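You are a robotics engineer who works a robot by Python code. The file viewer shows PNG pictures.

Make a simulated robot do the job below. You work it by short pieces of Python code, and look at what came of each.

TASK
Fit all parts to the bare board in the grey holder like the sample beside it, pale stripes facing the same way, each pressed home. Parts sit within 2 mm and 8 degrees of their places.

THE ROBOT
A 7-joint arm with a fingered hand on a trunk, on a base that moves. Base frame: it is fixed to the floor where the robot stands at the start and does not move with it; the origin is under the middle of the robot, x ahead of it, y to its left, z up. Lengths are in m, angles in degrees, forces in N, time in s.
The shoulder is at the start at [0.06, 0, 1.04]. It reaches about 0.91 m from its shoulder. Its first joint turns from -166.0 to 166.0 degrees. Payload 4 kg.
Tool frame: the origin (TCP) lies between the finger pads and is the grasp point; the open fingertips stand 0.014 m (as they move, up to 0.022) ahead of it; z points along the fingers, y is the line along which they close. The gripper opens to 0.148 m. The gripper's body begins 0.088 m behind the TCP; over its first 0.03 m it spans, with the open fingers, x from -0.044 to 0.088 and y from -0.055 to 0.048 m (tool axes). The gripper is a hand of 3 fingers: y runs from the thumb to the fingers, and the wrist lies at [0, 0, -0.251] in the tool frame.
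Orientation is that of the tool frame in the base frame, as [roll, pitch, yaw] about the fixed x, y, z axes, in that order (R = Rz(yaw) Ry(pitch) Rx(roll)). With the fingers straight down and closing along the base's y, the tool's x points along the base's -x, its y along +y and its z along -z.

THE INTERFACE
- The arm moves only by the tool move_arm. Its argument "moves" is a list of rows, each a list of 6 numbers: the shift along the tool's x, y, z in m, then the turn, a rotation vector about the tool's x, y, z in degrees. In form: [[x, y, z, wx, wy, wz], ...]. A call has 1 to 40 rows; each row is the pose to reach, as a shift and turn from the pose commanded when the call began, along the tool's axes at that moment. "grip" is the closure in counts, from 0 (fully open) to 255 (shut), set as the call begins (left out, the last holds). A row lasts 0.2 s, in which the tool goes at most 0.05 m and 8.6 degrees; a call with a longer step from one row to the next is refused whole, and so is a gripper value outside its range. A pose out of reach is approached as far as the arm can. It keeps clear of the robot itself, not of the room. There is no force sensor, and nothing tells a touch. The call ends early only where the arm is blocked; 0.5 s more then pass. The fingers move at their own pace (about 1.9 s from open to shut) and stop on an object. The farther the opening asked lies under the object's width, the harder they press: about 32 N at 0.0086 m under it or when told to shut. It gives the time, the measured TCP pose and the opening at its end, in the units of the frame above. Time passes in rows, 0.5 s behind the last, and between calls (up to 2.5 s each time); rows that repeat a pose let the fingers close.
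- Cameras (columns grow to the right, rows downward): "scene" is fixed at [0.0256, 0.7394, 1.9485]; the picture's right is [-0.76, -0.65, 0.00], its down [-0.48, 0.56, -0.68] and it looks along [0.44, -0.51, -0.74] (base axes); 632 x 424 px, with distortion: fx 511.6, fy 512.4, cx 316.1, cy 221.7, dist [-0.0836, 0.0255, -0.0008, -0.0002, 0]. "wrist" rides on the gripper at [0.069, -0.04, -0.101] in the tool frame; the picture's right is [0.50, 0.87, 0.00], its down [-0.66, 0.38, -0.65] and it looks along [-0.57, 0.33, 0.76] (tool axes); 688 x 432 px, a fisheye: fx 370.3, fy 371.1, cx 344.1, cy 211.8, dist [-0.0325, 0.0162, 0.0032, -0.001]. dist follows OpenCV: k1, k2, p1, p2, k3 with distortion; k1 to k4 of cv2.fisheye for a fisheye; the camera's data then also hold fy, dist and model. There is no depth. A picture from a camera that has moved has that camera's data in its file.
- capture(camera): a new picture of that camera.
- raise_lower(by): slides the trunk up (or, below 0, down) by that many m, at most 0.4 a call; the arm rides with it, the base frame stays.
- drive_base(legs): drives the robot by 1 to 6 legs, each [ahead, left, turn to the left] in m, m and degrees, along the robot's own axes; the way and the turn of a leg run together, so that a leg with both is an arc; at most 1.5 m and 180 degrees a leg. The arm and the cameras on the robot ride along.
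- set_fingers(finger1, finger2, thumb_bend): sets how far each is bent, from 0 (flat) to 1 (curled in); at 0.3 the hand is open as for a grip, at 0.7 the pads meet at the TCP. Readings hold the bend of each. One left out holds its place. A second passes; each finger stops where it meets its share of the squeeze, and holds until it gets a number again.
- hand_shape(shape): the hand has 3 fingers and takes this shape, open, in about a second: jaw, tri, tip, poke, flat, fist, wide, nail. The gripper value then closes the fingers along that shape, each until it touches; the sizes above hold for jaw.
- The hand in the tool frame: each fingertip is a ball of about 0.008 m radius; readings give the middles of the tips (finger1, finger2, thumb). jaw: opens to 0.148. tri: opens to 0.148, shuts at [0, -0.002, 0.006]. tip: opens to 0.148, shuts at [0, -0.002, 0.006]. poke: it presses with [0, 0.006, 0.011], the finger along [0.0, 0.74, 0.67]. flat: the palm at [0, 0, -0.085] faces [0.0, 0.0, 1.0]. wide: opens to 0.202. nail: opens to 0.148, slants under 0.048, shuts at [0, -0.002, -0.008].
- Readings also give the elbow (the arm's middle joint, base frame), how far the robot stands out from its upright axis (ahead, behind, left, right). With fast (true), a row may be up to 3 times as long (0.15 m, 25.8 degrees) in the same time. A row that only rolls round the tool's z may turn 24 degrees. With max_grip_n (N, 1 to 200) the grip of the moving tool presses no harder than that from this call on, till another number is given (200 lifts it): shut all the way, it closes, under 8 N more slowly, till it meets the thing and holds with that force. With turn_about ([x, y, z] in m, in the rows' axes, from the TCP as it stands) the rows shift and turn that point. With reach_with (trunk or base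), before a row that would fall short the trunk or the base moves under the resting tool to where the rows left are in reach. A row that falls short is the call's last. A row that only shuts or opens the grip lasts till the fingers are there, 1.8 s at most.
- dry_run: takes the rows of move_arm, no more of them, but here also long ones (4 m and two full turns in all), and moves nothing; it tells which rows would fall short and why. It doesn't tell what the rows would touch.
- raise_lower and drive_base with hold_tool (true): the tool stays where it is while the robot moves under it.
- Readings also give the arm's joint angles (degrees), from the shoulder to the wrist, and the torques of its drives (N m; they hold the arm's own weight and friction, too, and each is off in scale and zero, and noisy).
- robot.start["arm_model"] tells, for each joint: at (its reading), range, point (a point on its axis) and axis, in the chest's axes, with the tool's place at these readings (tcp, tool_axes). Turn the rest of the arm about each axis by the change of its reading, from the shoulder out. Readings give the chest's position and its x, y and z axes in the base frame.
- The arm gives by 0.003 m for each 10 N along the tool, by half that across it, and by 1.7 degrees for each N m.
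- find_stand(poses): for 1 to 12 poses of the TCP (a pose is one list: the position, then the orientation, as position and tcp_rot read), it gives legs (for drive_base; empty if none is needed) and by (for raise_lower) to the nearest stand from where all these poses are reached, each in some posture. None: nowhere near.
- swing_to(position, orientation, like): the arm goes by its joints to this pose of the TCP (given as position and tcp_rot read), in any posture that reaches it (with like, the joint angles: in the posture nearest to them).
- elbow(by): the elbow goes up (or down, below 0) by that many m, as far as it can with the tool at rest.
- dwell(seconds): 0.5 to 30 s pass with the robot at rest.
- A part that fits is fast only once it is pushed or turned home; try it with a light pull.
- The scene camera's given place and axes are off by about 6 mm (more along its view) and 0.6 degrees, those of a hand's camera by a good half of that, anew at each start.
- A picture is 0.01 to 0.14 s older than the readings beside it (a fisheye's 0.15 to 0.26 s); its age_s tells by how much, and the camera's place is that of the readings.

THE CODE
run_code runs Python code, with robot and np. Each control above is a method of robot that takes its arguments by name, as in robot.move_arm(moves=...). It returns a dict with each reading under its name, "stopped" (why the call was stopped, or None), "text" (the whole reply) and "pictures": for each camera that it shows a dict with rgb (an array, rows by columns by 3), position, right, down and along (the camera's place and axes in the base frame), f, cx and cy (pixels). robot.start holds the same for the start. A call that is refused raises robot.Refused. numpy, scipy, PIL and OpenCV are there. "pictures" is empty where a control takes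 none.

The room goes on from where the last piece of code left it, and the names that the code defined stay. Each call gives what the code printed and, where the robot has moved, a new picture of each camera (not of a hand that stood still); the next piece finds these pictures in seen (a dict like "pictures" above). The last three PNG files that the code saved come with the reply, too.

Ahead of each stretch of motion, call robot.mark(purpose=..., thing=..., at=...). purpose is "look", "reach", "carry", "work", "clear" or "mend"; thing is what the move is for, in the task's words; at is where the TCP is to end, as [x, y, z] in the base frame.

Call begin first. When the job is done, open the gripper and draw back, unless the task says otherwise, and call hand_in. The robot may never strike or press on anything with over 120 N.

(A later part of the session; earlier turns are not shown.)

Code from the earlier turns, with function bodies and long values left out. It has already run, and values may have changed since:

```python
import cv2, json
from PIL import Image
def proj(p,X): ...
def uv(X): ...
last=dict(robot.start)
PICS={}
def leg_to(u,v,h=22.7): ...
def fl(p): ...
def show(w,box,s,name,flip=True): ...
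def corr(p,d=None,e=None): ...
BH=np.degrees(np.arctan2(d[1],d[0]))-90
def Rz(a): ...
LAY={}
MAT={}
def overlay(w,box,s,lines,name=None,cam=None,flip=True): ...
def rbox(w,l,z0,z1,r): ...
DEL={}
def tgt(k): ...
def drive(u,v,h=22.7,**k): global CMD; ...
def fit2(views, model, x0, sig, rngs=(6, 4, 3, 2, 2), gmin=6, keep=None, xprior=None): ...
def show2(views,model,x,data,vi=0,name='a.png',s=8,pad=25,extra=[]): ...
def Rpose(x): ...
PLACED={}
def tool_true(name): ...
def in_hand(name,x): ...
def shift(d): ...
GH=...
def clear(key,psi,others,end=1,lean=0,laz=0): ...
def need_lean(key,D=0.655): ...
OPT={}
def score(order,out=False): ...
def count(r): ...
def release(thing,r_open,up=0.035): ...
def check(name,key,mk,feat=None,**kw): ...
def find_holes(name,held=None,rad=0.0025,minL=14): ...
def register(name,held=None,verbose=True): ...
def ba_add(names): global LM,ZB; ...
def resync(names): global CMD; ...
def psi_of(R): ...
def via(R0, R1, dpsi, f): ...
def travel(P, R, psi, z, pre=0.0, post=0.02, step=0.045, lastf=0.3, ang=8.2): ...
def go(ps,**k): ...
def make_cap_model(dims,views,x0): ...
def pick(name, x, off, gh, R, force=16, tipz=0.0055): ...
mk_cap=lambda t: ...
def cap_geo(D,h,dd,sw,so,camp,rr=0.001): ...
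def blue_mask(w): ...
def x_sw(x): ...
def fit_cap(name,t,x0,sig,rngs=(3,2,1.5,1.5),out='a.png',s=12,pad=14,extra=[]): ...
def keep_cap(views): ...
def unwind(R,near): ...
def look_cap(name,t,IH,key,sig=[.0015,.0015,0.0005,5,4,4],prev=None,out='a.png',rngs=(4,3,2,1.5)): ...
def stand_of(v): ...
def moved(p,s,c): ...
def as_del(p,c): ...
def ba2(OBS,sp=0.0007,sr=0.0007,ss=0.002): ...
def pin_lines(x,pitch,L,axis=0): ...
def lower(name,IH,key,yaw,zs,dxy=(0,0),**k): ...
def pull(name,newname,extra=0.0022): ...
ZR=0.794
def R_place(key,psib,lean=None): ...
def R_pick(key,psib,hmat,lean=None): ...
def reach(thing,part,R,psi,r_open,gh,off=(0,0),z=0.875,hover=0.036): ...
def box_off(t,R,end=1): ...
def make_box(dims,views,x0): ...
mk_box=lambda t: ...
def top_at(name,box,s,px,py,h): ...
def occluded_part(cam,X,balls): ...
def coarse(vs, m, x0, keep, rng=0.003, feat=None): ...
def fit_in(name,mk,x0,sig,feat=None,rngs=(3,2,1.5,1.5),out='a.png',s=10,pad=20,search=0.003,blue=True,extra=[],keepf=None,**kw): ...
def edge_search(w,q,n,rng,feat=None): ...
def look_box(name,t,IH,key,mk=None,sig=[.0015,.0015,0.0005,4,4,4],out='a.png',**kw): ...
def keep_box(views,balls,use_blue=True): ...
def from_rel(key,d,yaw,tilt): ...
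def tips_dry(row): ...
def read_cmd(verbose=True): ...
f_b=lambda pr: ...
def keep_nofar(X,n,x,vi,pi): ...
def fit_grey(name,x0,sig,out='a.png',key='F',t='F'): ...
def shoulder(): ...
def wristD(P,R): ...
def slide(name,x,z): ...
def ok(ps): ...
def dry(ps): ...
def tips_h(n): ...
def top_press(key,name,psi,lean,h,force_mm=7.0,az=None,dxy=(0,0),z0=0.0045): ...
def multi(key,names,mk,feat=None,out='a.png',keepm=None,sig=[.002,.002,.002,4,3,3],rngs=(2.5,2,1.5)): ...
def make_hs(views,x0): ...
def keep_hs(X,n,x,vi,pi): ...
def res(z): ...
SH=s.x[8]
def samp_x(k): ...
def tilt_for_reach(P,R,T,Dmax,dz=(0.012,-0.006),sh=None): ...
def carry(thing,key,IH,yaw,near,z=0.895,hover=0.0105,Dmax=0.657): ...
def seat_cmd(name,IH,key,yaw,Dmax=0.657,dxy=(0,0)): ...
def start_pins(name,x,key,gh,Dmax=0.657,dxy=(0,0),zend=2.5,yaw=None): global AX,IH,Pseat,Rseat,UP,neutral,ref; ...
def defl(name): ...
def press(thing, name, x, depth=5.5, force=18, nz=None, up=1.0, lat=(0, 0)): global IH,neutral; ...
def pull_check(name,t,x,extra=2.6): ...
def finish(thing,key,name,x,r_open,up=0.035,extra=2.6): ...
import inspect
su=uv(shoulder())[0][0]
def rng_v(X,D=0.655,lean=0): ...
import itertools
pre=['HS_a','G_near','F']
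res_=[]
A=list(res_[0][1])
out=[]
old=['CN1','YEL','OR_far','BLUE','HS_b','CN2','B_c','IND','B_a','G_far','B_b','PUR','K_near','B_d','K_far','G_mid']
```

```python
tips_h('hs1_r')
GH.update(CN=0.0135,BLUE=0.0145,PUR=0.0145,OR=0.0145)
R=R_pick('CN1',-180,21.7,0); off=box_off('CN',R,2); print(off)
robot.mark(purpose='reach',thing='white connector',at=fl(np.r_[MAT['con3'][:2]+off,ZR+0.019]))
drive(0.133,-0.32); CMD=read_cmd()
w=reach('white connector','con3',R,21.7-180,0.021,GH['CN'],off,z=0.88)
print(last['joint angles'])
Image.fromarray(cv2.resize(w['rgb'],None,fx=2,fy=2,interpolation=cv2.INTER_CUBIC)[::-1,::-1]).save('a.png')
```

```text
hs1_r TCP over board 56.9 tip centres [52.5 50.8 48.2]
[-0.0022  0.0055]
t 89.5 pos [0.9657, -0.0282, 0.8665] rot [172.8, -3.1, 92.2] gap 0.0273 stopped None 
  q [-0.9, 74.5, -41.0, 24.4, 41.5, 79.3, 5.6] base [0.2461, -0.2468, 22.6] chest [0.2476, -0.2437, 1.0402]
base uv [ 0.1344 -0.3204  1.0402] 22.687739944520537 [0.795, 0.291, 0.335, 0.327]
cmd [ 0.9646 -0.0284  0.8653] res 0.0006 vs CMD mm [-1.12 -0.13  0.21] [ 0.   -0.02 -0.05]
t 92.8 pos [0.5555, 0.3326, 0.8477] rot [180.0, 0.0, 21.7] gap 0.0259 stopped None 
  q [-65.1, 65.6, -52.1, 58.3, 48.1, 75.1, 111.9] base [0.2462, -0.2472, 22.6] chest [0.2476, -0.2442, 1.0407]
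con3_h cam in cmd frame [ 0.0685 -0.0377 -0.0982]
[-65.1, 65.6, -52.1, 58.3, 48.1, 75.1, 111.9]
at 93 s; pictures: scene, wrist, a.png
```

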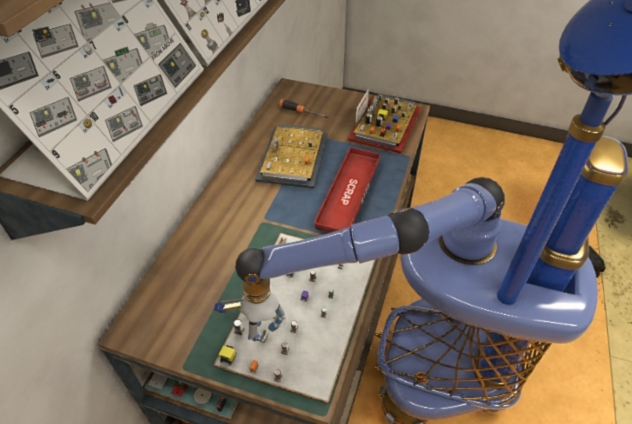

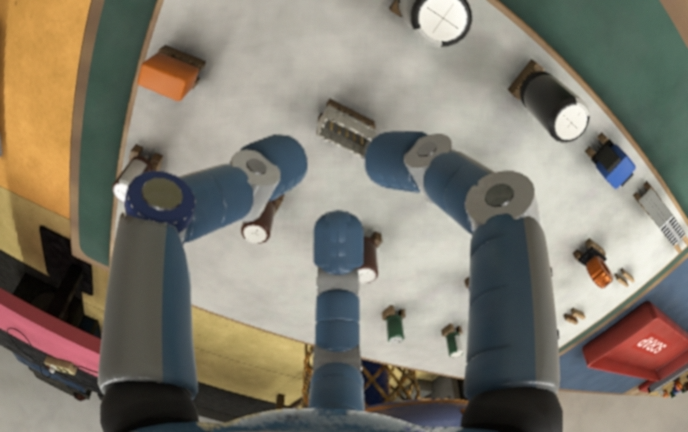

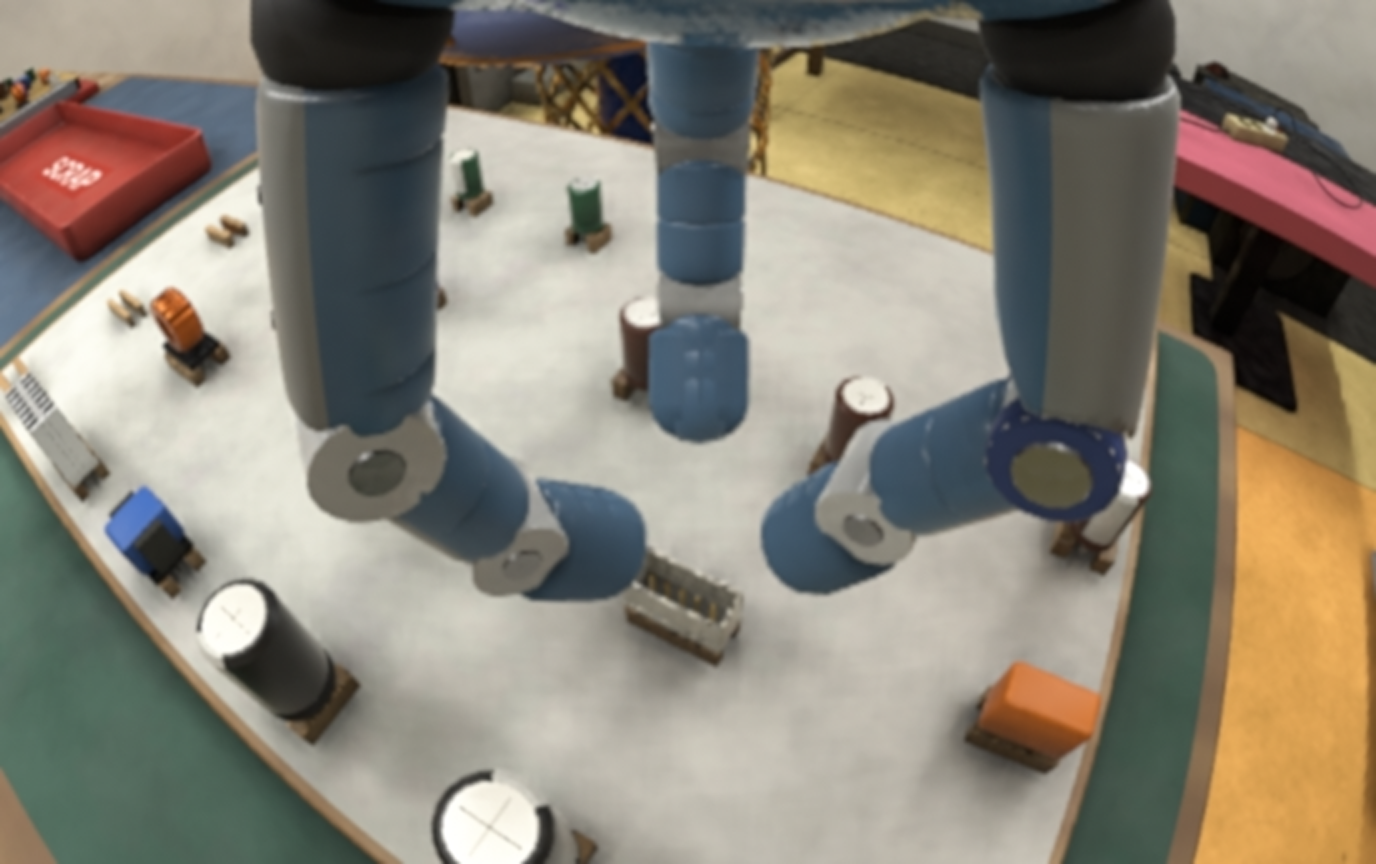

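```python
w=PICS['con3_h']; box=(300,85,400,170); show(w,box,12,'a.png')
S=PICS['samp1']; ims=[]
for k in('CN1','CN2'):
    q=proj(corr(S,None,DEL.get('samp1')),samp_x(k)[:3]+[0,0,0.006])[0].astype(int); b=(q[0]-28,q[1]-22,q[0]+28,q[1]+22)
    ims.append(overlay(S,b,14,[]))
Image.fromarray(np.hstack(ims)).save('b.png')
```

```text
at 93 s; pictures: a.png, b.png
```

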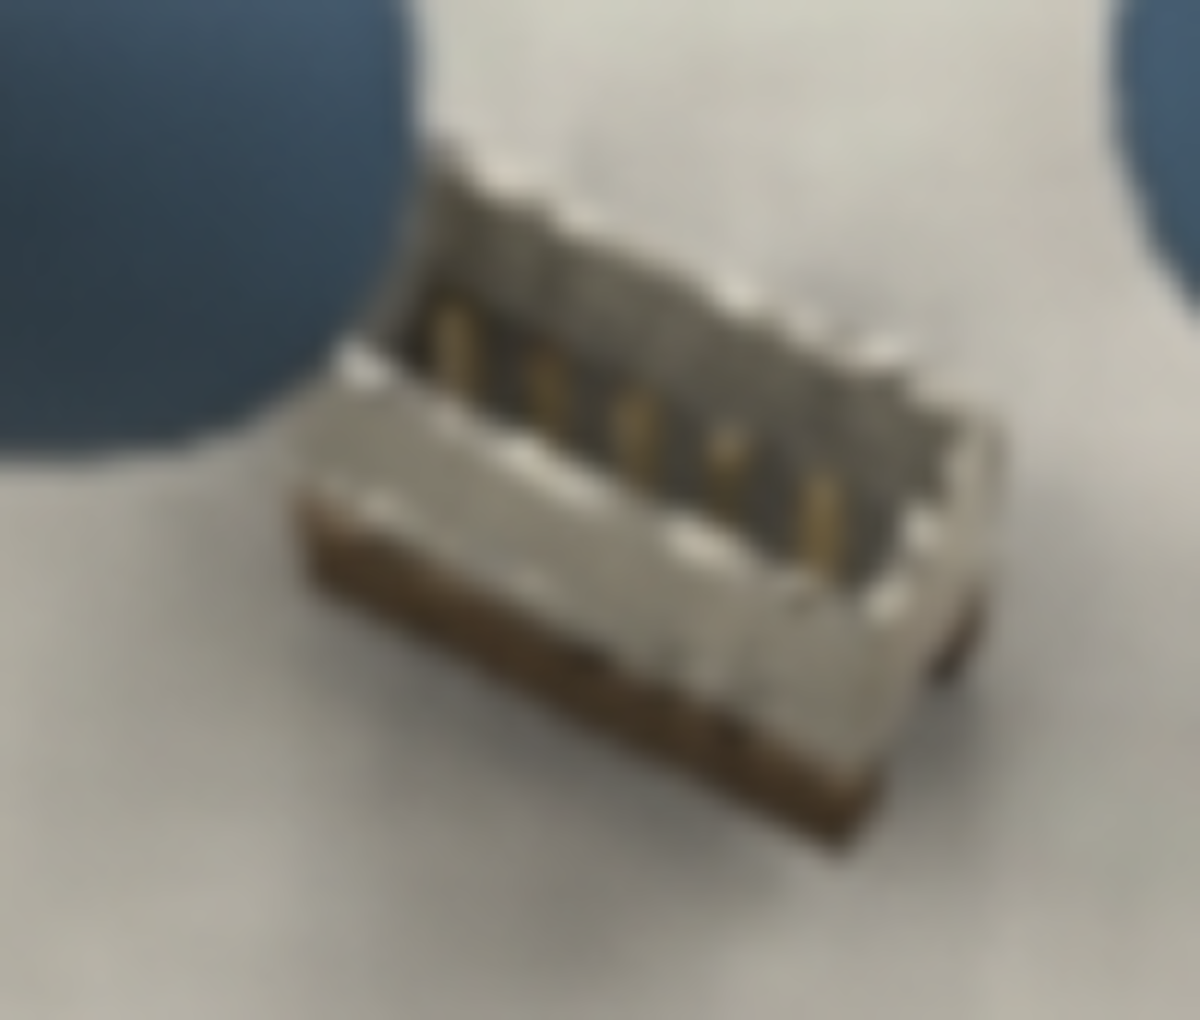

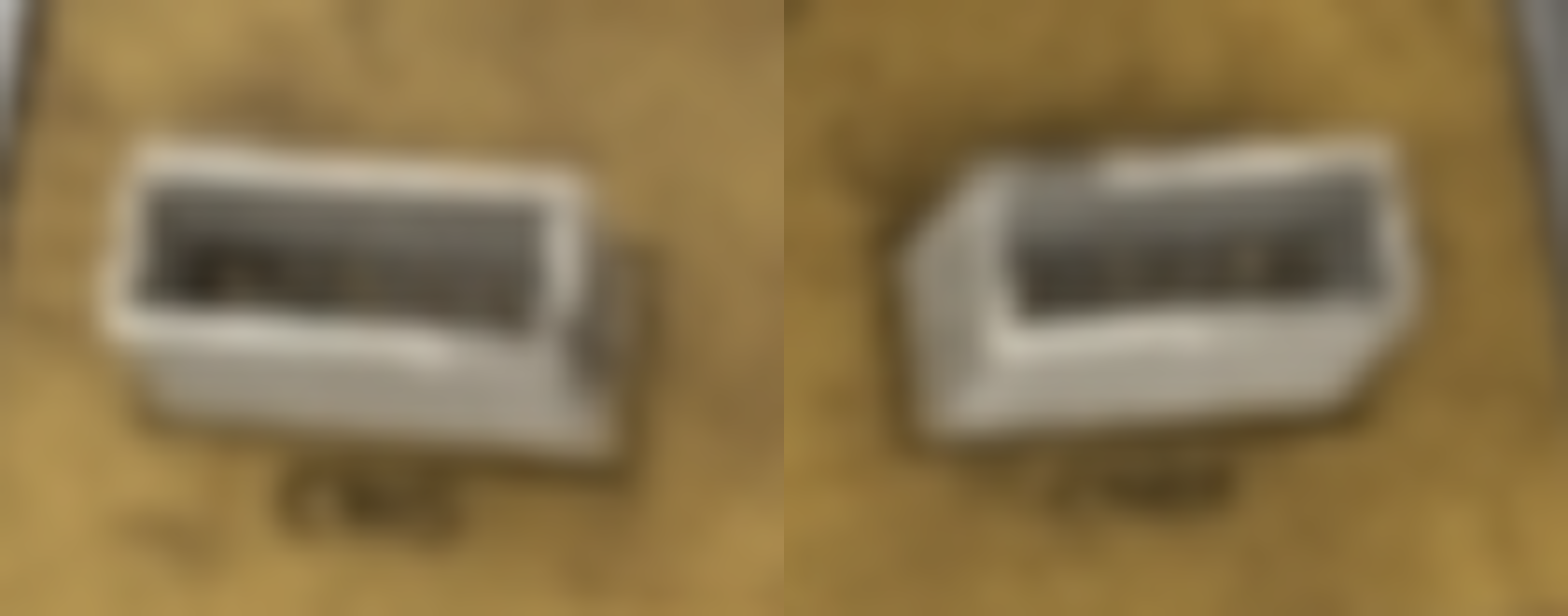

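```python
CND=(0.011,0.026,0.012,0.0013)
def make_cn(vs,x0):
    def m(x,vi):
        w_,l,h,t=(x[6:10] if len(x)>6 else CND); R=Rpose(x); a,b=w_/2-t,l/2-t; e=0.0008
        L=[np.array([[s*a,-b+e,h],[s*a,b-e,h]]) for s in(-1,1)]+[np.array([[-a+e,s*b,h],[a-e,s*b,h]]) for s in(-1,1)]
        return [rbox(w_,l,0,h,0.0004)@R.T+x[:3]],[q@R.T+x[:3] for q in L]
    return m
def fit_samp(k,mk,dims,sigd,sig=[.001,.001,0,1,0,0],s=14,pad=8,rngs=(2.5,2,1.5),keep=None,name='samp1'):
    S=PICS[name]; vs=[(S,corr(S,None,DEL.get(name)),None,None)]; x0=np.r_[samp_x(k),dims]; m=mk(vs,x0)
    x,sd,data,e=fit2(vs,m,x0,list(sig)+list(sigd),rngs=rngs,keep=keep); print(k,'d',((x[:3]-x0[:3])@Rz(SH)*1e3).round(2),'dims',(x[6:]*1e3).round(2),'sd',(sd[6:]*1e3).round(2),'e %.2f'%e)
    return x,show2(vs,m,x,data,name=None,s=s,pad=pad)
def hcat(ims,name):
    H=max(i.shape[0] for i in ims); Image.fromarray(np.hstack([np.pad(i,((0,H-i.shape[0]),(0,4),(0,0))) for i in ims])).save(name)
hcat([fit_samp(k,make_cn,CND,[.002,.002,.002,.0005])[1] for k in('CN1','CN2')],'b.png')
c=corr(w); A=top_at('con3_h',box,12,860,615,0.012);B=top_at('con3_h',box,12,445,150,0.012); print(A,B,np.linalg.norm(A-B),(A+B)/2-MAT['con3'])
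x0=np.r_[((A+B)/2)[:2],ZR,21.7,0,0,CND]
x=fit_in('con3_h',make_cn,x0,[.002,.002,0,3,0,0,.001,.001,.001,.0004],search=0,s=12,rngs=(2.5,2,1.5))
```

```text
CN1 d [-1.64 -0.72  0.  ] dims [ 8.26 23.29 15.99  0.16] sd [0.22 0.29 0.5  0.12] e 0.10
CN2 d [ 0.4  -0.39  0.  ] dims [11.7  26.87 11.58  1.9 ] sd [0.29 0.39 0.55 0.17] e 0.20
[0.5597 0.3439 0.806 ] [0.5596 0.3189 0.806 ] 0.025046622457853468 [ 0.0033  0.0028 -0.0002]
con3_h [ 0.5607  0.3315  0.794  21.9817  0.      0.      0.0091  0.0253  0.0139  0.0003] sd [0.12 0.19 0.  ] [0.3 0.  0. ] e 0.22 in tool [ 5.3  2.1 52.6]
at 93 s; pictures: b.png, a.png
```

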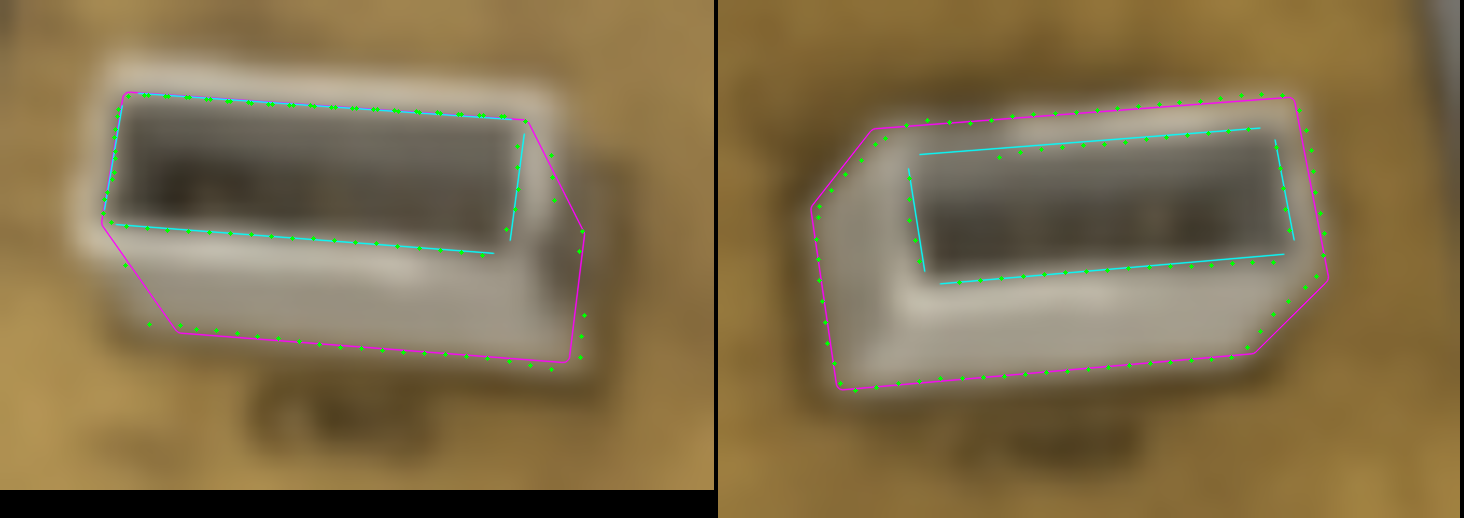

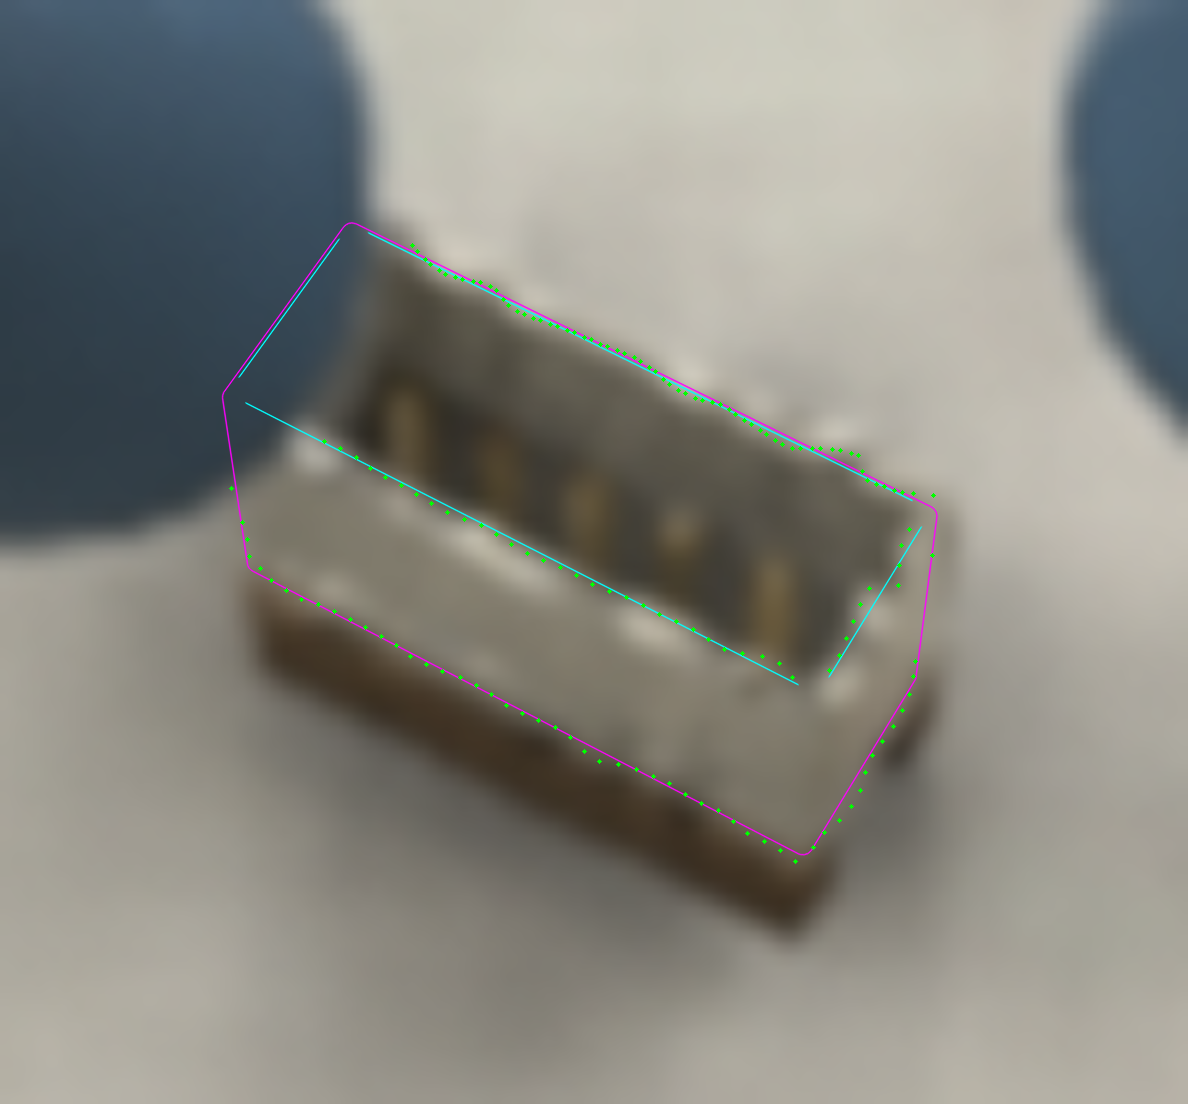

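```python
def keep_cn(X,n,x,vi,pi):
    return np.ones(len(X),bool) if pi>0 else ((X-x[:3])@Rpose(x))[:,2]<0.009
cn_kw=dict(keepf=keep_cn)
hcat([fit_samp(k,make_cn,CND,[.0007,.001,.002,.0004],keep=keep_cn)[1] for k in('CN1','CN2')],'b.png')
x=fit_in('con3_h',make_cn,x0,[.002,.002,0,3,0,0,.0005,.0005,.001,.0003],search=0,s=12,rngs=(2.5,2,1.5),**cn_kw)
```

```text
CN1 d [-0.49  0.13  0.  ] dims [10.53 25.69 13.23  1.25] sd [0.43 0.45 0.6  0.2 ] e 0.13
CN2 d [-0.03  0.18  0.  ] dims [10.75 25.92 12.42  1.44] sd [0.26 0.31 0.41 0.14] e 0.09
con3_h [ 0.5597  0.3311  0.794  22.0167  0.      0.      0.0113  0.0257  0.0116  0.0012] sd [0.14 0.18 0.  ] [0.3 0.  0. ] e 0.20 in tool [ 4.2  2.  52.6]
at 93 s; pictures: b.png, a.png
```

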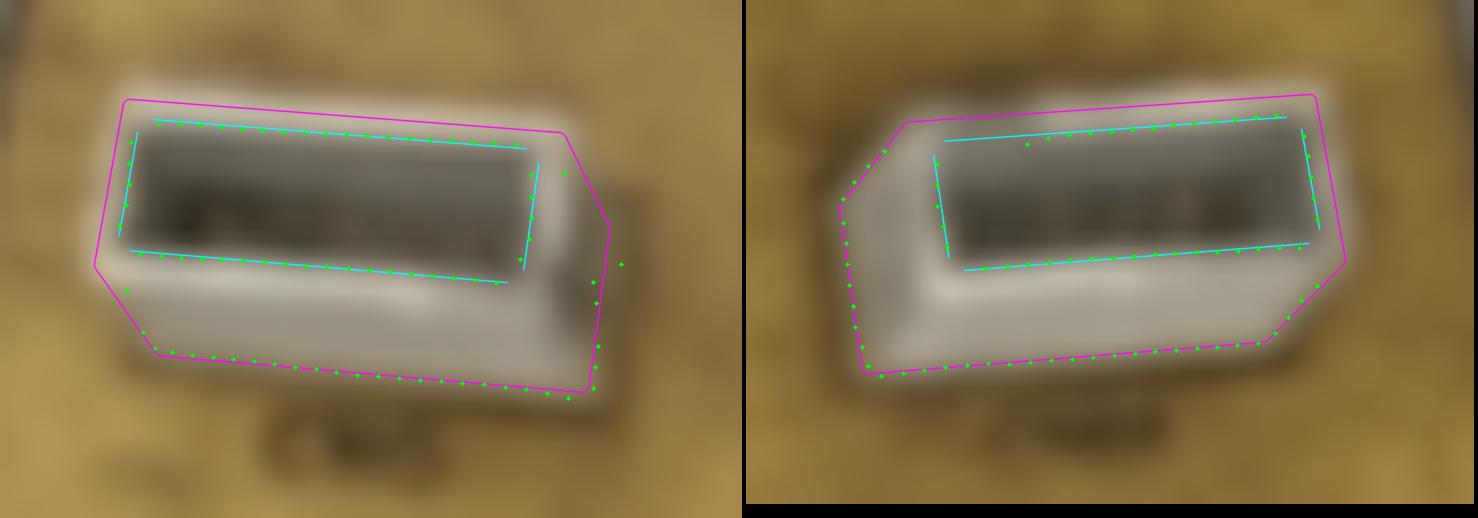

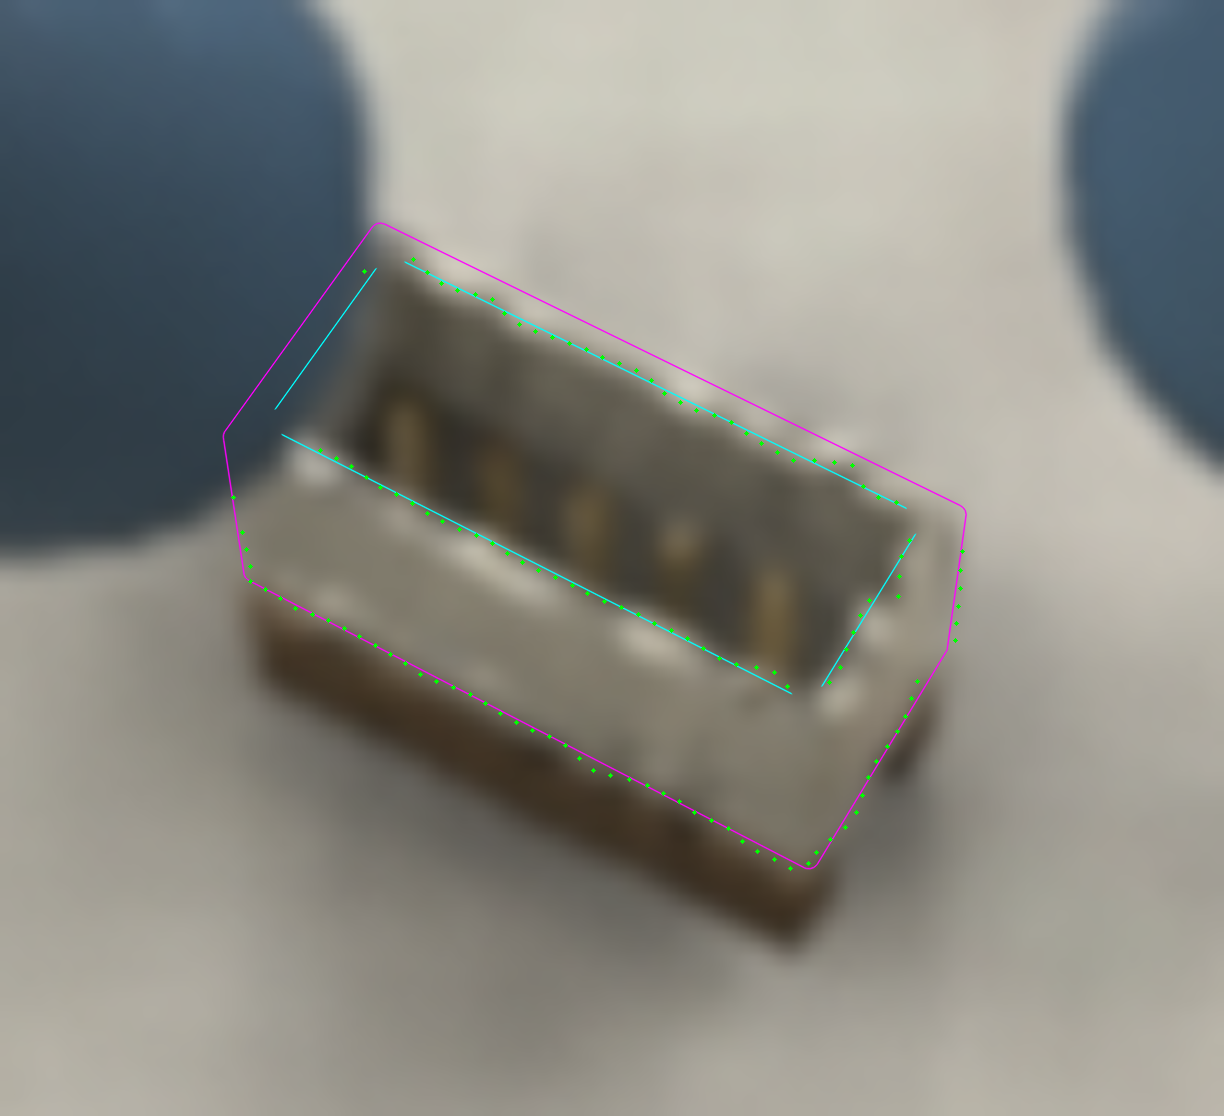

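```python
x=fit_in('con3_h',make_cn,x[:6],[.002,.002,0,3,0,0],search=0,out=None,rngs=(2,1.5),**cn_kw)
R=R_pick('CN1',-180,x[3],0); off=box_off('CN',R,2); GH['CN']=0.013
pick('con3_h',x,off,GH['CN'],R,force=14)
xg=fit_in('con3_g',make_cn,x,[.002,.002,.001,2,0,0],search=0.002,out='b.png',s=7,**cn_kw)
xc=fit_in('con3_c',make_cn,xg,[.002,.002,.001,4,3,3],search=0.002,out='a.png',s=8,**cn_kw)
```

```text
con3_h [ 0.5599  0.3311  0.794  21.8442  0.      0.    ] sd [0.05 0.08 0.  ] [0.3 0.  0. ] e 0.27 in tool [ 4.4  2.1 52.6]
correction mm [  2.5   5.1 -35.3]
con3_g cam in cmd frame [ 0.0692 -0.0384 -0.0992]
t 95.5 pos [0.5576, 0.339, 0.8126] rot [180.0, 0.0, 21.8] gap 0.0105 stopped None 
  q [-64.3, 69.7, -52.0, 56.5, 50.6, 73.3, 111.7] base [0.2462, -0.2472, 22.6] chest [0.2469, -0.2445, 1.0393]
con3_c cam in cmd frame [ 0.0692 -0.0384 -0.0993]
[[0.011, 0.0062, 0.0051], [-0.0104, 0.0047, 0.0053], [0.0001, -0.0106, 0.0044]]
con3_g [ 0.5612  0.3319  0.7971 22.5503  0.      0.    ] sd [0.17 0.22 0.35] [0.3 0.  0. ] e 0.28 in tool [ 0.9  6.8 15.1]
con3_c [ 0.5627  0.333   0.7982 22.3251 -0.474   1.1681] sd [0.29 0.45 0.57] [1.4 1.9 1.2] e 0.17 in tool [ 2.7  6.3 14.2]
at 96 s; pictures: scene, wrist, b.png, a.png
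```

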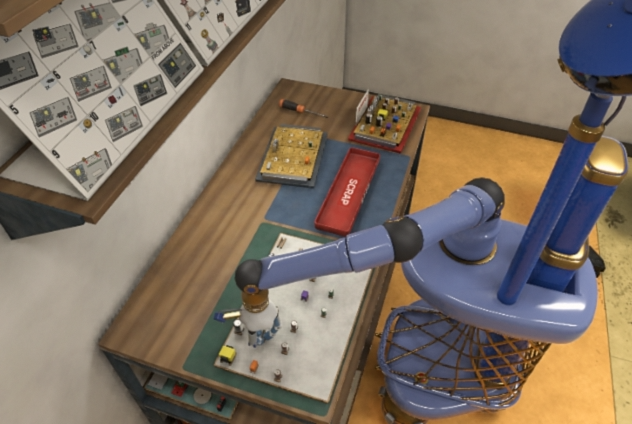

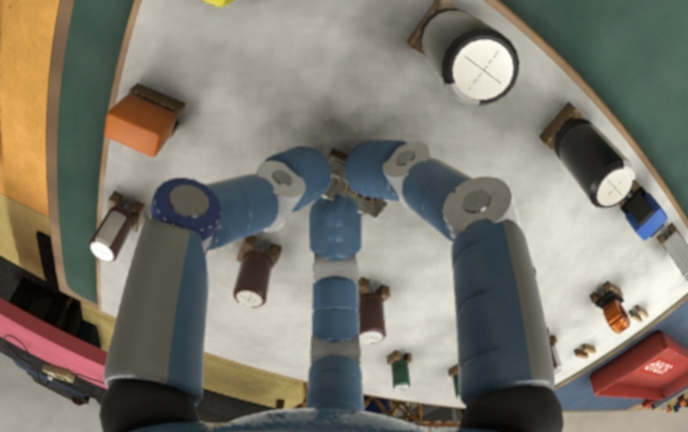

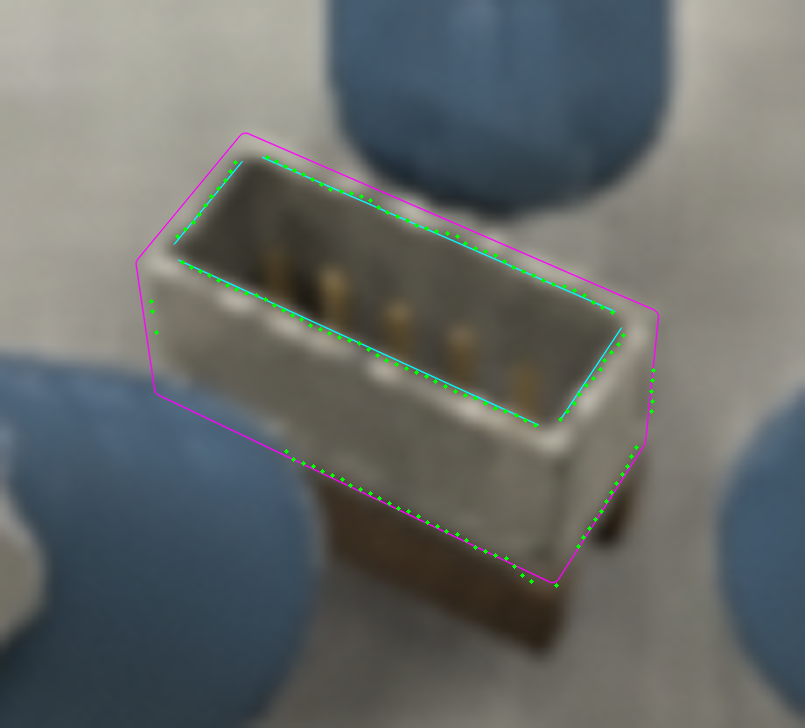

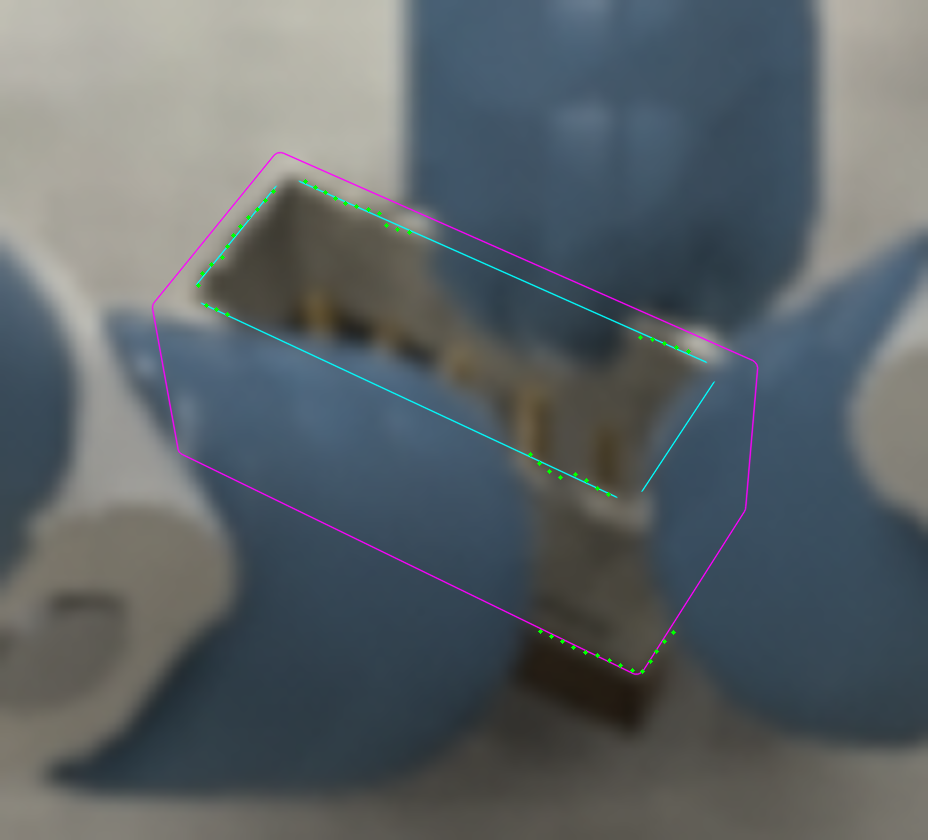

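```python
xg2=fit_in('con3_g',make_cn,np.r_[slide('con3_g',xg,ZR),CND],[.002,.002,0,2,0,0,.0005,.0005,.001,.0004],search=0,out='b.png',s=7,rngs=(2,1.5,1.5),**cn_kw); print((xg2[6:]*1e3).round(2))
CND=tuple(xg2[6:])
xc=fit_in('con3_c',make_cn,slide('con3_c',xc,ZR+0.001),[.002,.002,.001,4,3,3],search=0,out='a.png',s=8,**cn_kw)
print(tool_true('con3_g')[0]-PICS['con3_g']['cmd'][0],tool_true('con3_c')[0]-PICS['con3_c']['cmd'][0],tool_true('con3_h')[0]-PICS['con3_h']['cmd'][0])
```

```text
con3_g [ 0.56    0.3303  0.794  22.3138  0.      0.      0.0105  0.0259  0.0127  0.0008] sd [0.09 0.12 0.  ] [0.3 0.  0. ] e 0.15 in tool [-0.8  7.7 18.3]
[10.46 25.9  12.67  0.83]
con3_c [ 0.5619  0.3317  0.7952 22.6293 -0.2229 -0.207 ] sd [0.28 0.42 0.53] [1.3 1.8 1.1] e 0.17 in tool [ 1.5  7.1 17.1]
[ 0.0011 -0.0014 -0.0014] [ 0.0011 -0.0014 -0.0013] [ 0.0009 -0.0026 -0.0024]
at 96 s; pictures: b.png, a.png
```

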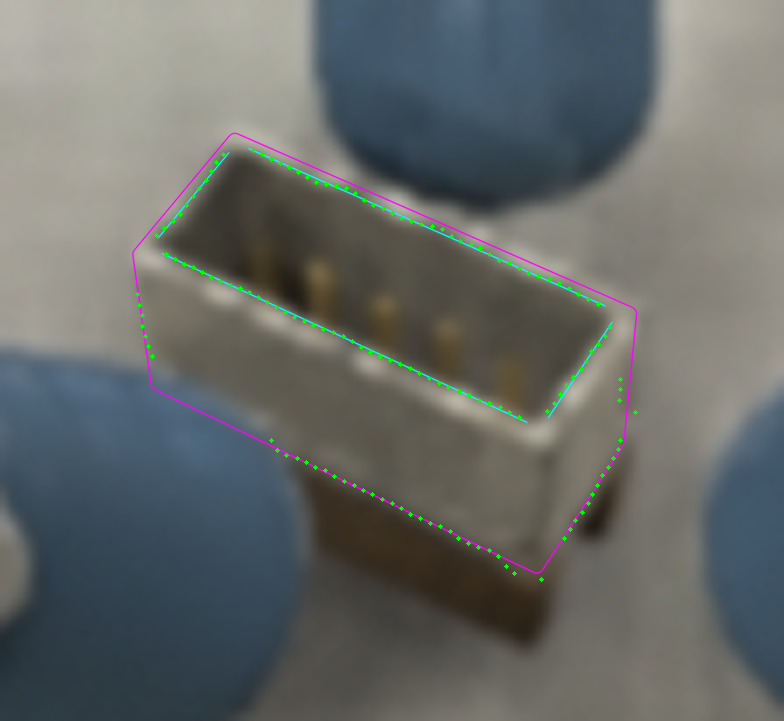

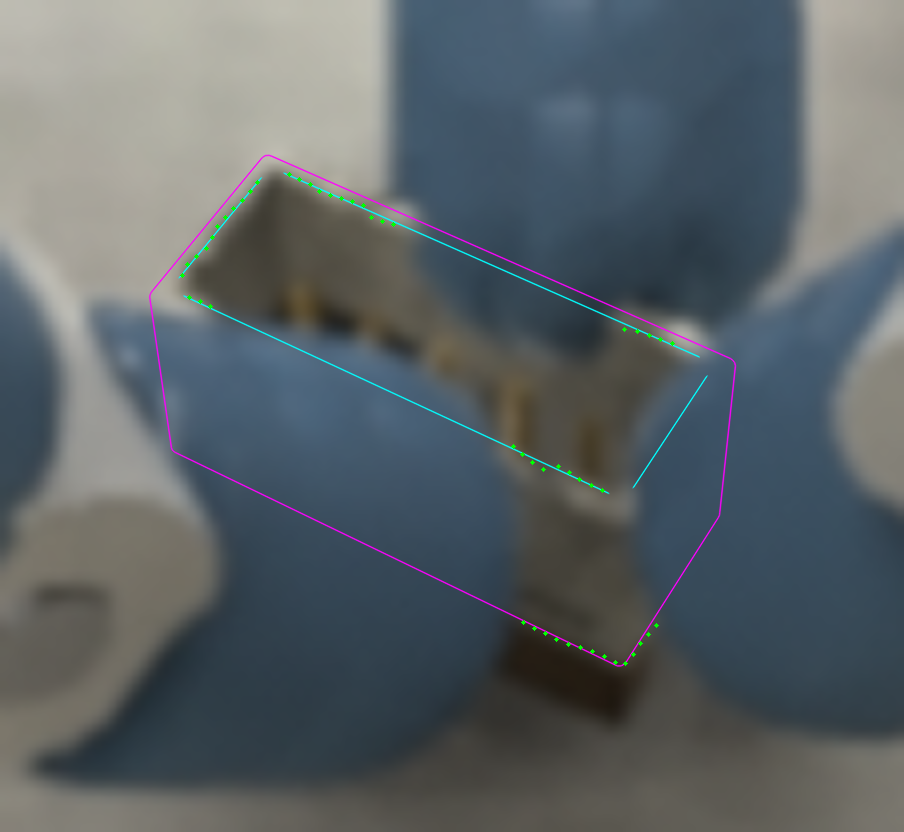

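```python
xc=slide('con3_c',xc,xc[2]-0.0006); IH=in_hand('con3_c',xc); print(IH[0])
carry('white connector','CN1',IH,BH,-150,z=0.874)
x=look_box('con3_p','CN',IH,'CN1',mk=make_cn,search=0.0015,s=8,**cn_kw)
```

```text
[0.0011 0.0074 0.0177]
tilt 0.0 lean 0.5
t 99.6 pos [0.8808, -0.1858, 0.836] rot [-179.3, 0.6, 30.8] gap 0.0089 stopped None 
  q [-6.4, 61.7, -50.6, 69.4, 46.7, 69.9, 37.7] base [0.2462, -0.2472, 22.6] chest [0.247, -0.2447, 1.0388]
con3_p cam in cmd frame [ 0.069  -0.0376 -0.0989]
con3_p holes 15 med px 0.15 max 0.63 del [-1.4  -0.35 -0.53  0.25 -0.77 -0.56]
pred off mm [-0.12 -0.79  9.06] yaw 0.1 tilt [0.2 0.3]  tool-cmd mm [ 0.4  -0.76 -1.41]
con3_p [ 0.8853 -0.1936  0.8172 34.661  -2.6568  1.2249] sd [0.41 0.6  0.56] [2.4 3.  2.6] e 0.26 in tool [ 0.6  9.3 17.5]
fit  off mm [-0.7  -2.71  9.24] yaw 3.4 tilt [-1.6  2.4]
tips [12.6 11.4  9.1] [0.0051, 0.0053, 0.0033] tq [-0.73, -19.38, -4.59, -4.29, 0.06, -0.03, -0.03]
at 100 s; pictures: scene, wrist, a.png
```

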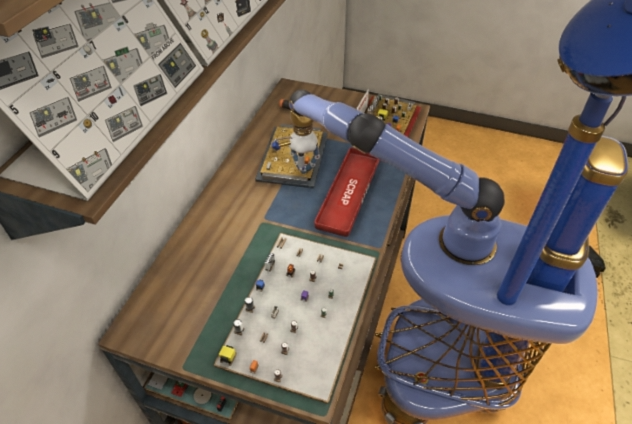

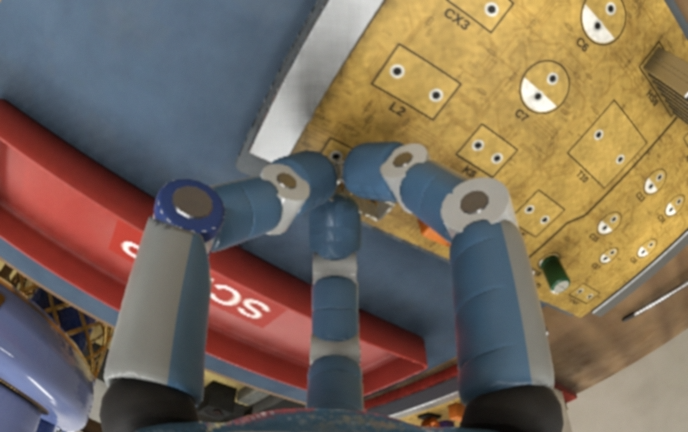

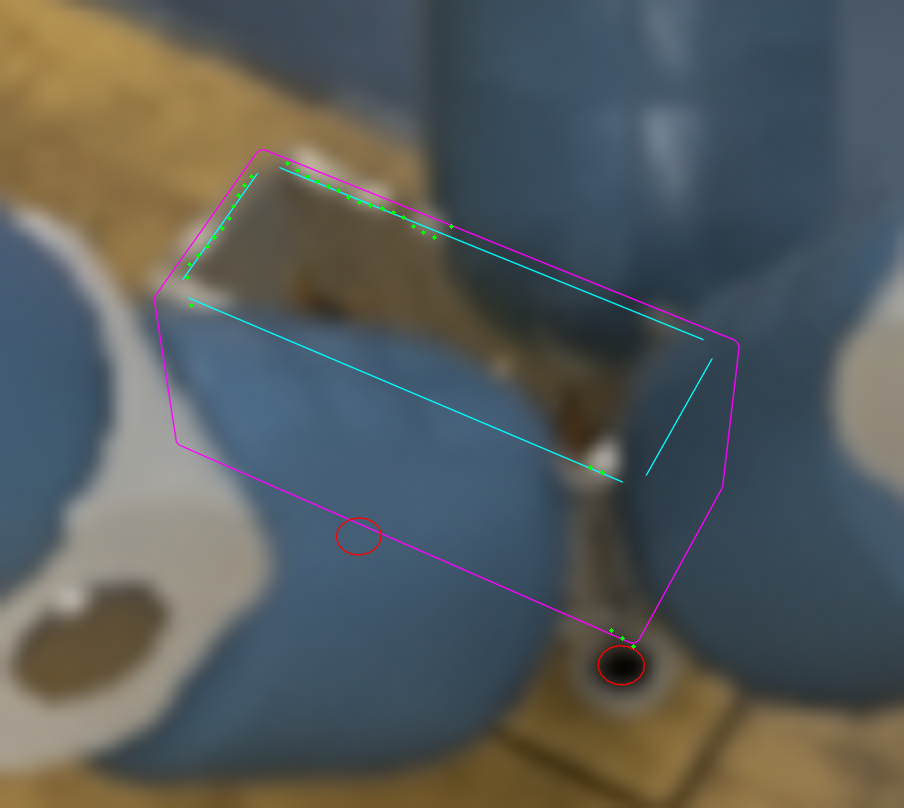

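```python
def gam(im,g=0.6): return (255*(im/255.)**g).astype(np.uint8)
bx=(305,135,405,235)
hcat([gam(overlay(PICS[n],bx,8,[])) for n in('con3_c','con3_p')],'a.png')
print(last['fingertips'],{k:v for k,v in last.items() if 'bend' in k})
```

```text
[[0.011, 0.0062, 0.0051], [-0.0104, 0.0047, 0.0053], [-0.0012, -0.0091, 0.0033]] {'bend': [0.68, 0.69, 0.68]}
at 100 s; pictures: a.png
```

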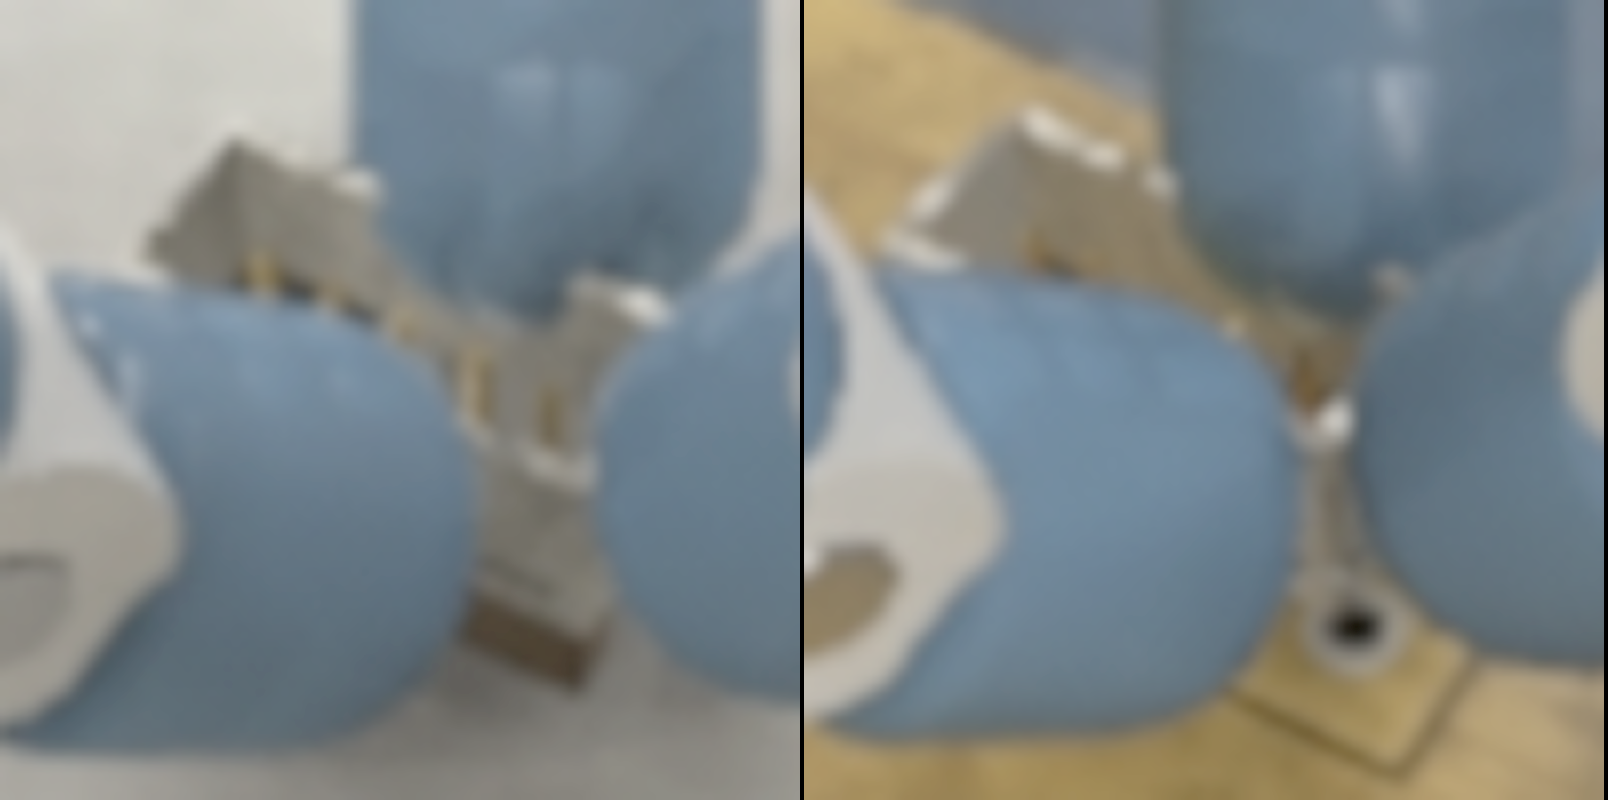

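```python
w=PICS['con3_p']; bx=(320,150,400,225)
def sharp(rgb,a=1.2,sg=1.3):
    f=rgb.astype(np.float32); return np.clip(f+a*(f-cv2.GaussianBlur(f,(0,0),sg)),0,255).astype(np.uint8)
def zoom(name,bx,s,lines=[],g=0.7,a=1.2):
    w=dict(PICS[name]); w['rgb']=gam(sharp(w['rgb'],a),g); return overlay(w,bx,s,lines,cam=corr(PICS[name],None,DEL.get(name)))
Image.fromarray(zoom('con3_p',bx,16)).save('a.png')
Image.fromarray(zoom('con3_g',(310,145,400,225),14)).save('b.png')
Image.fromarray(zoom('con3_c',bx,16)).save('c.png')
```

```text
at 100 s; pictures: a.png, b.png, c.png
```

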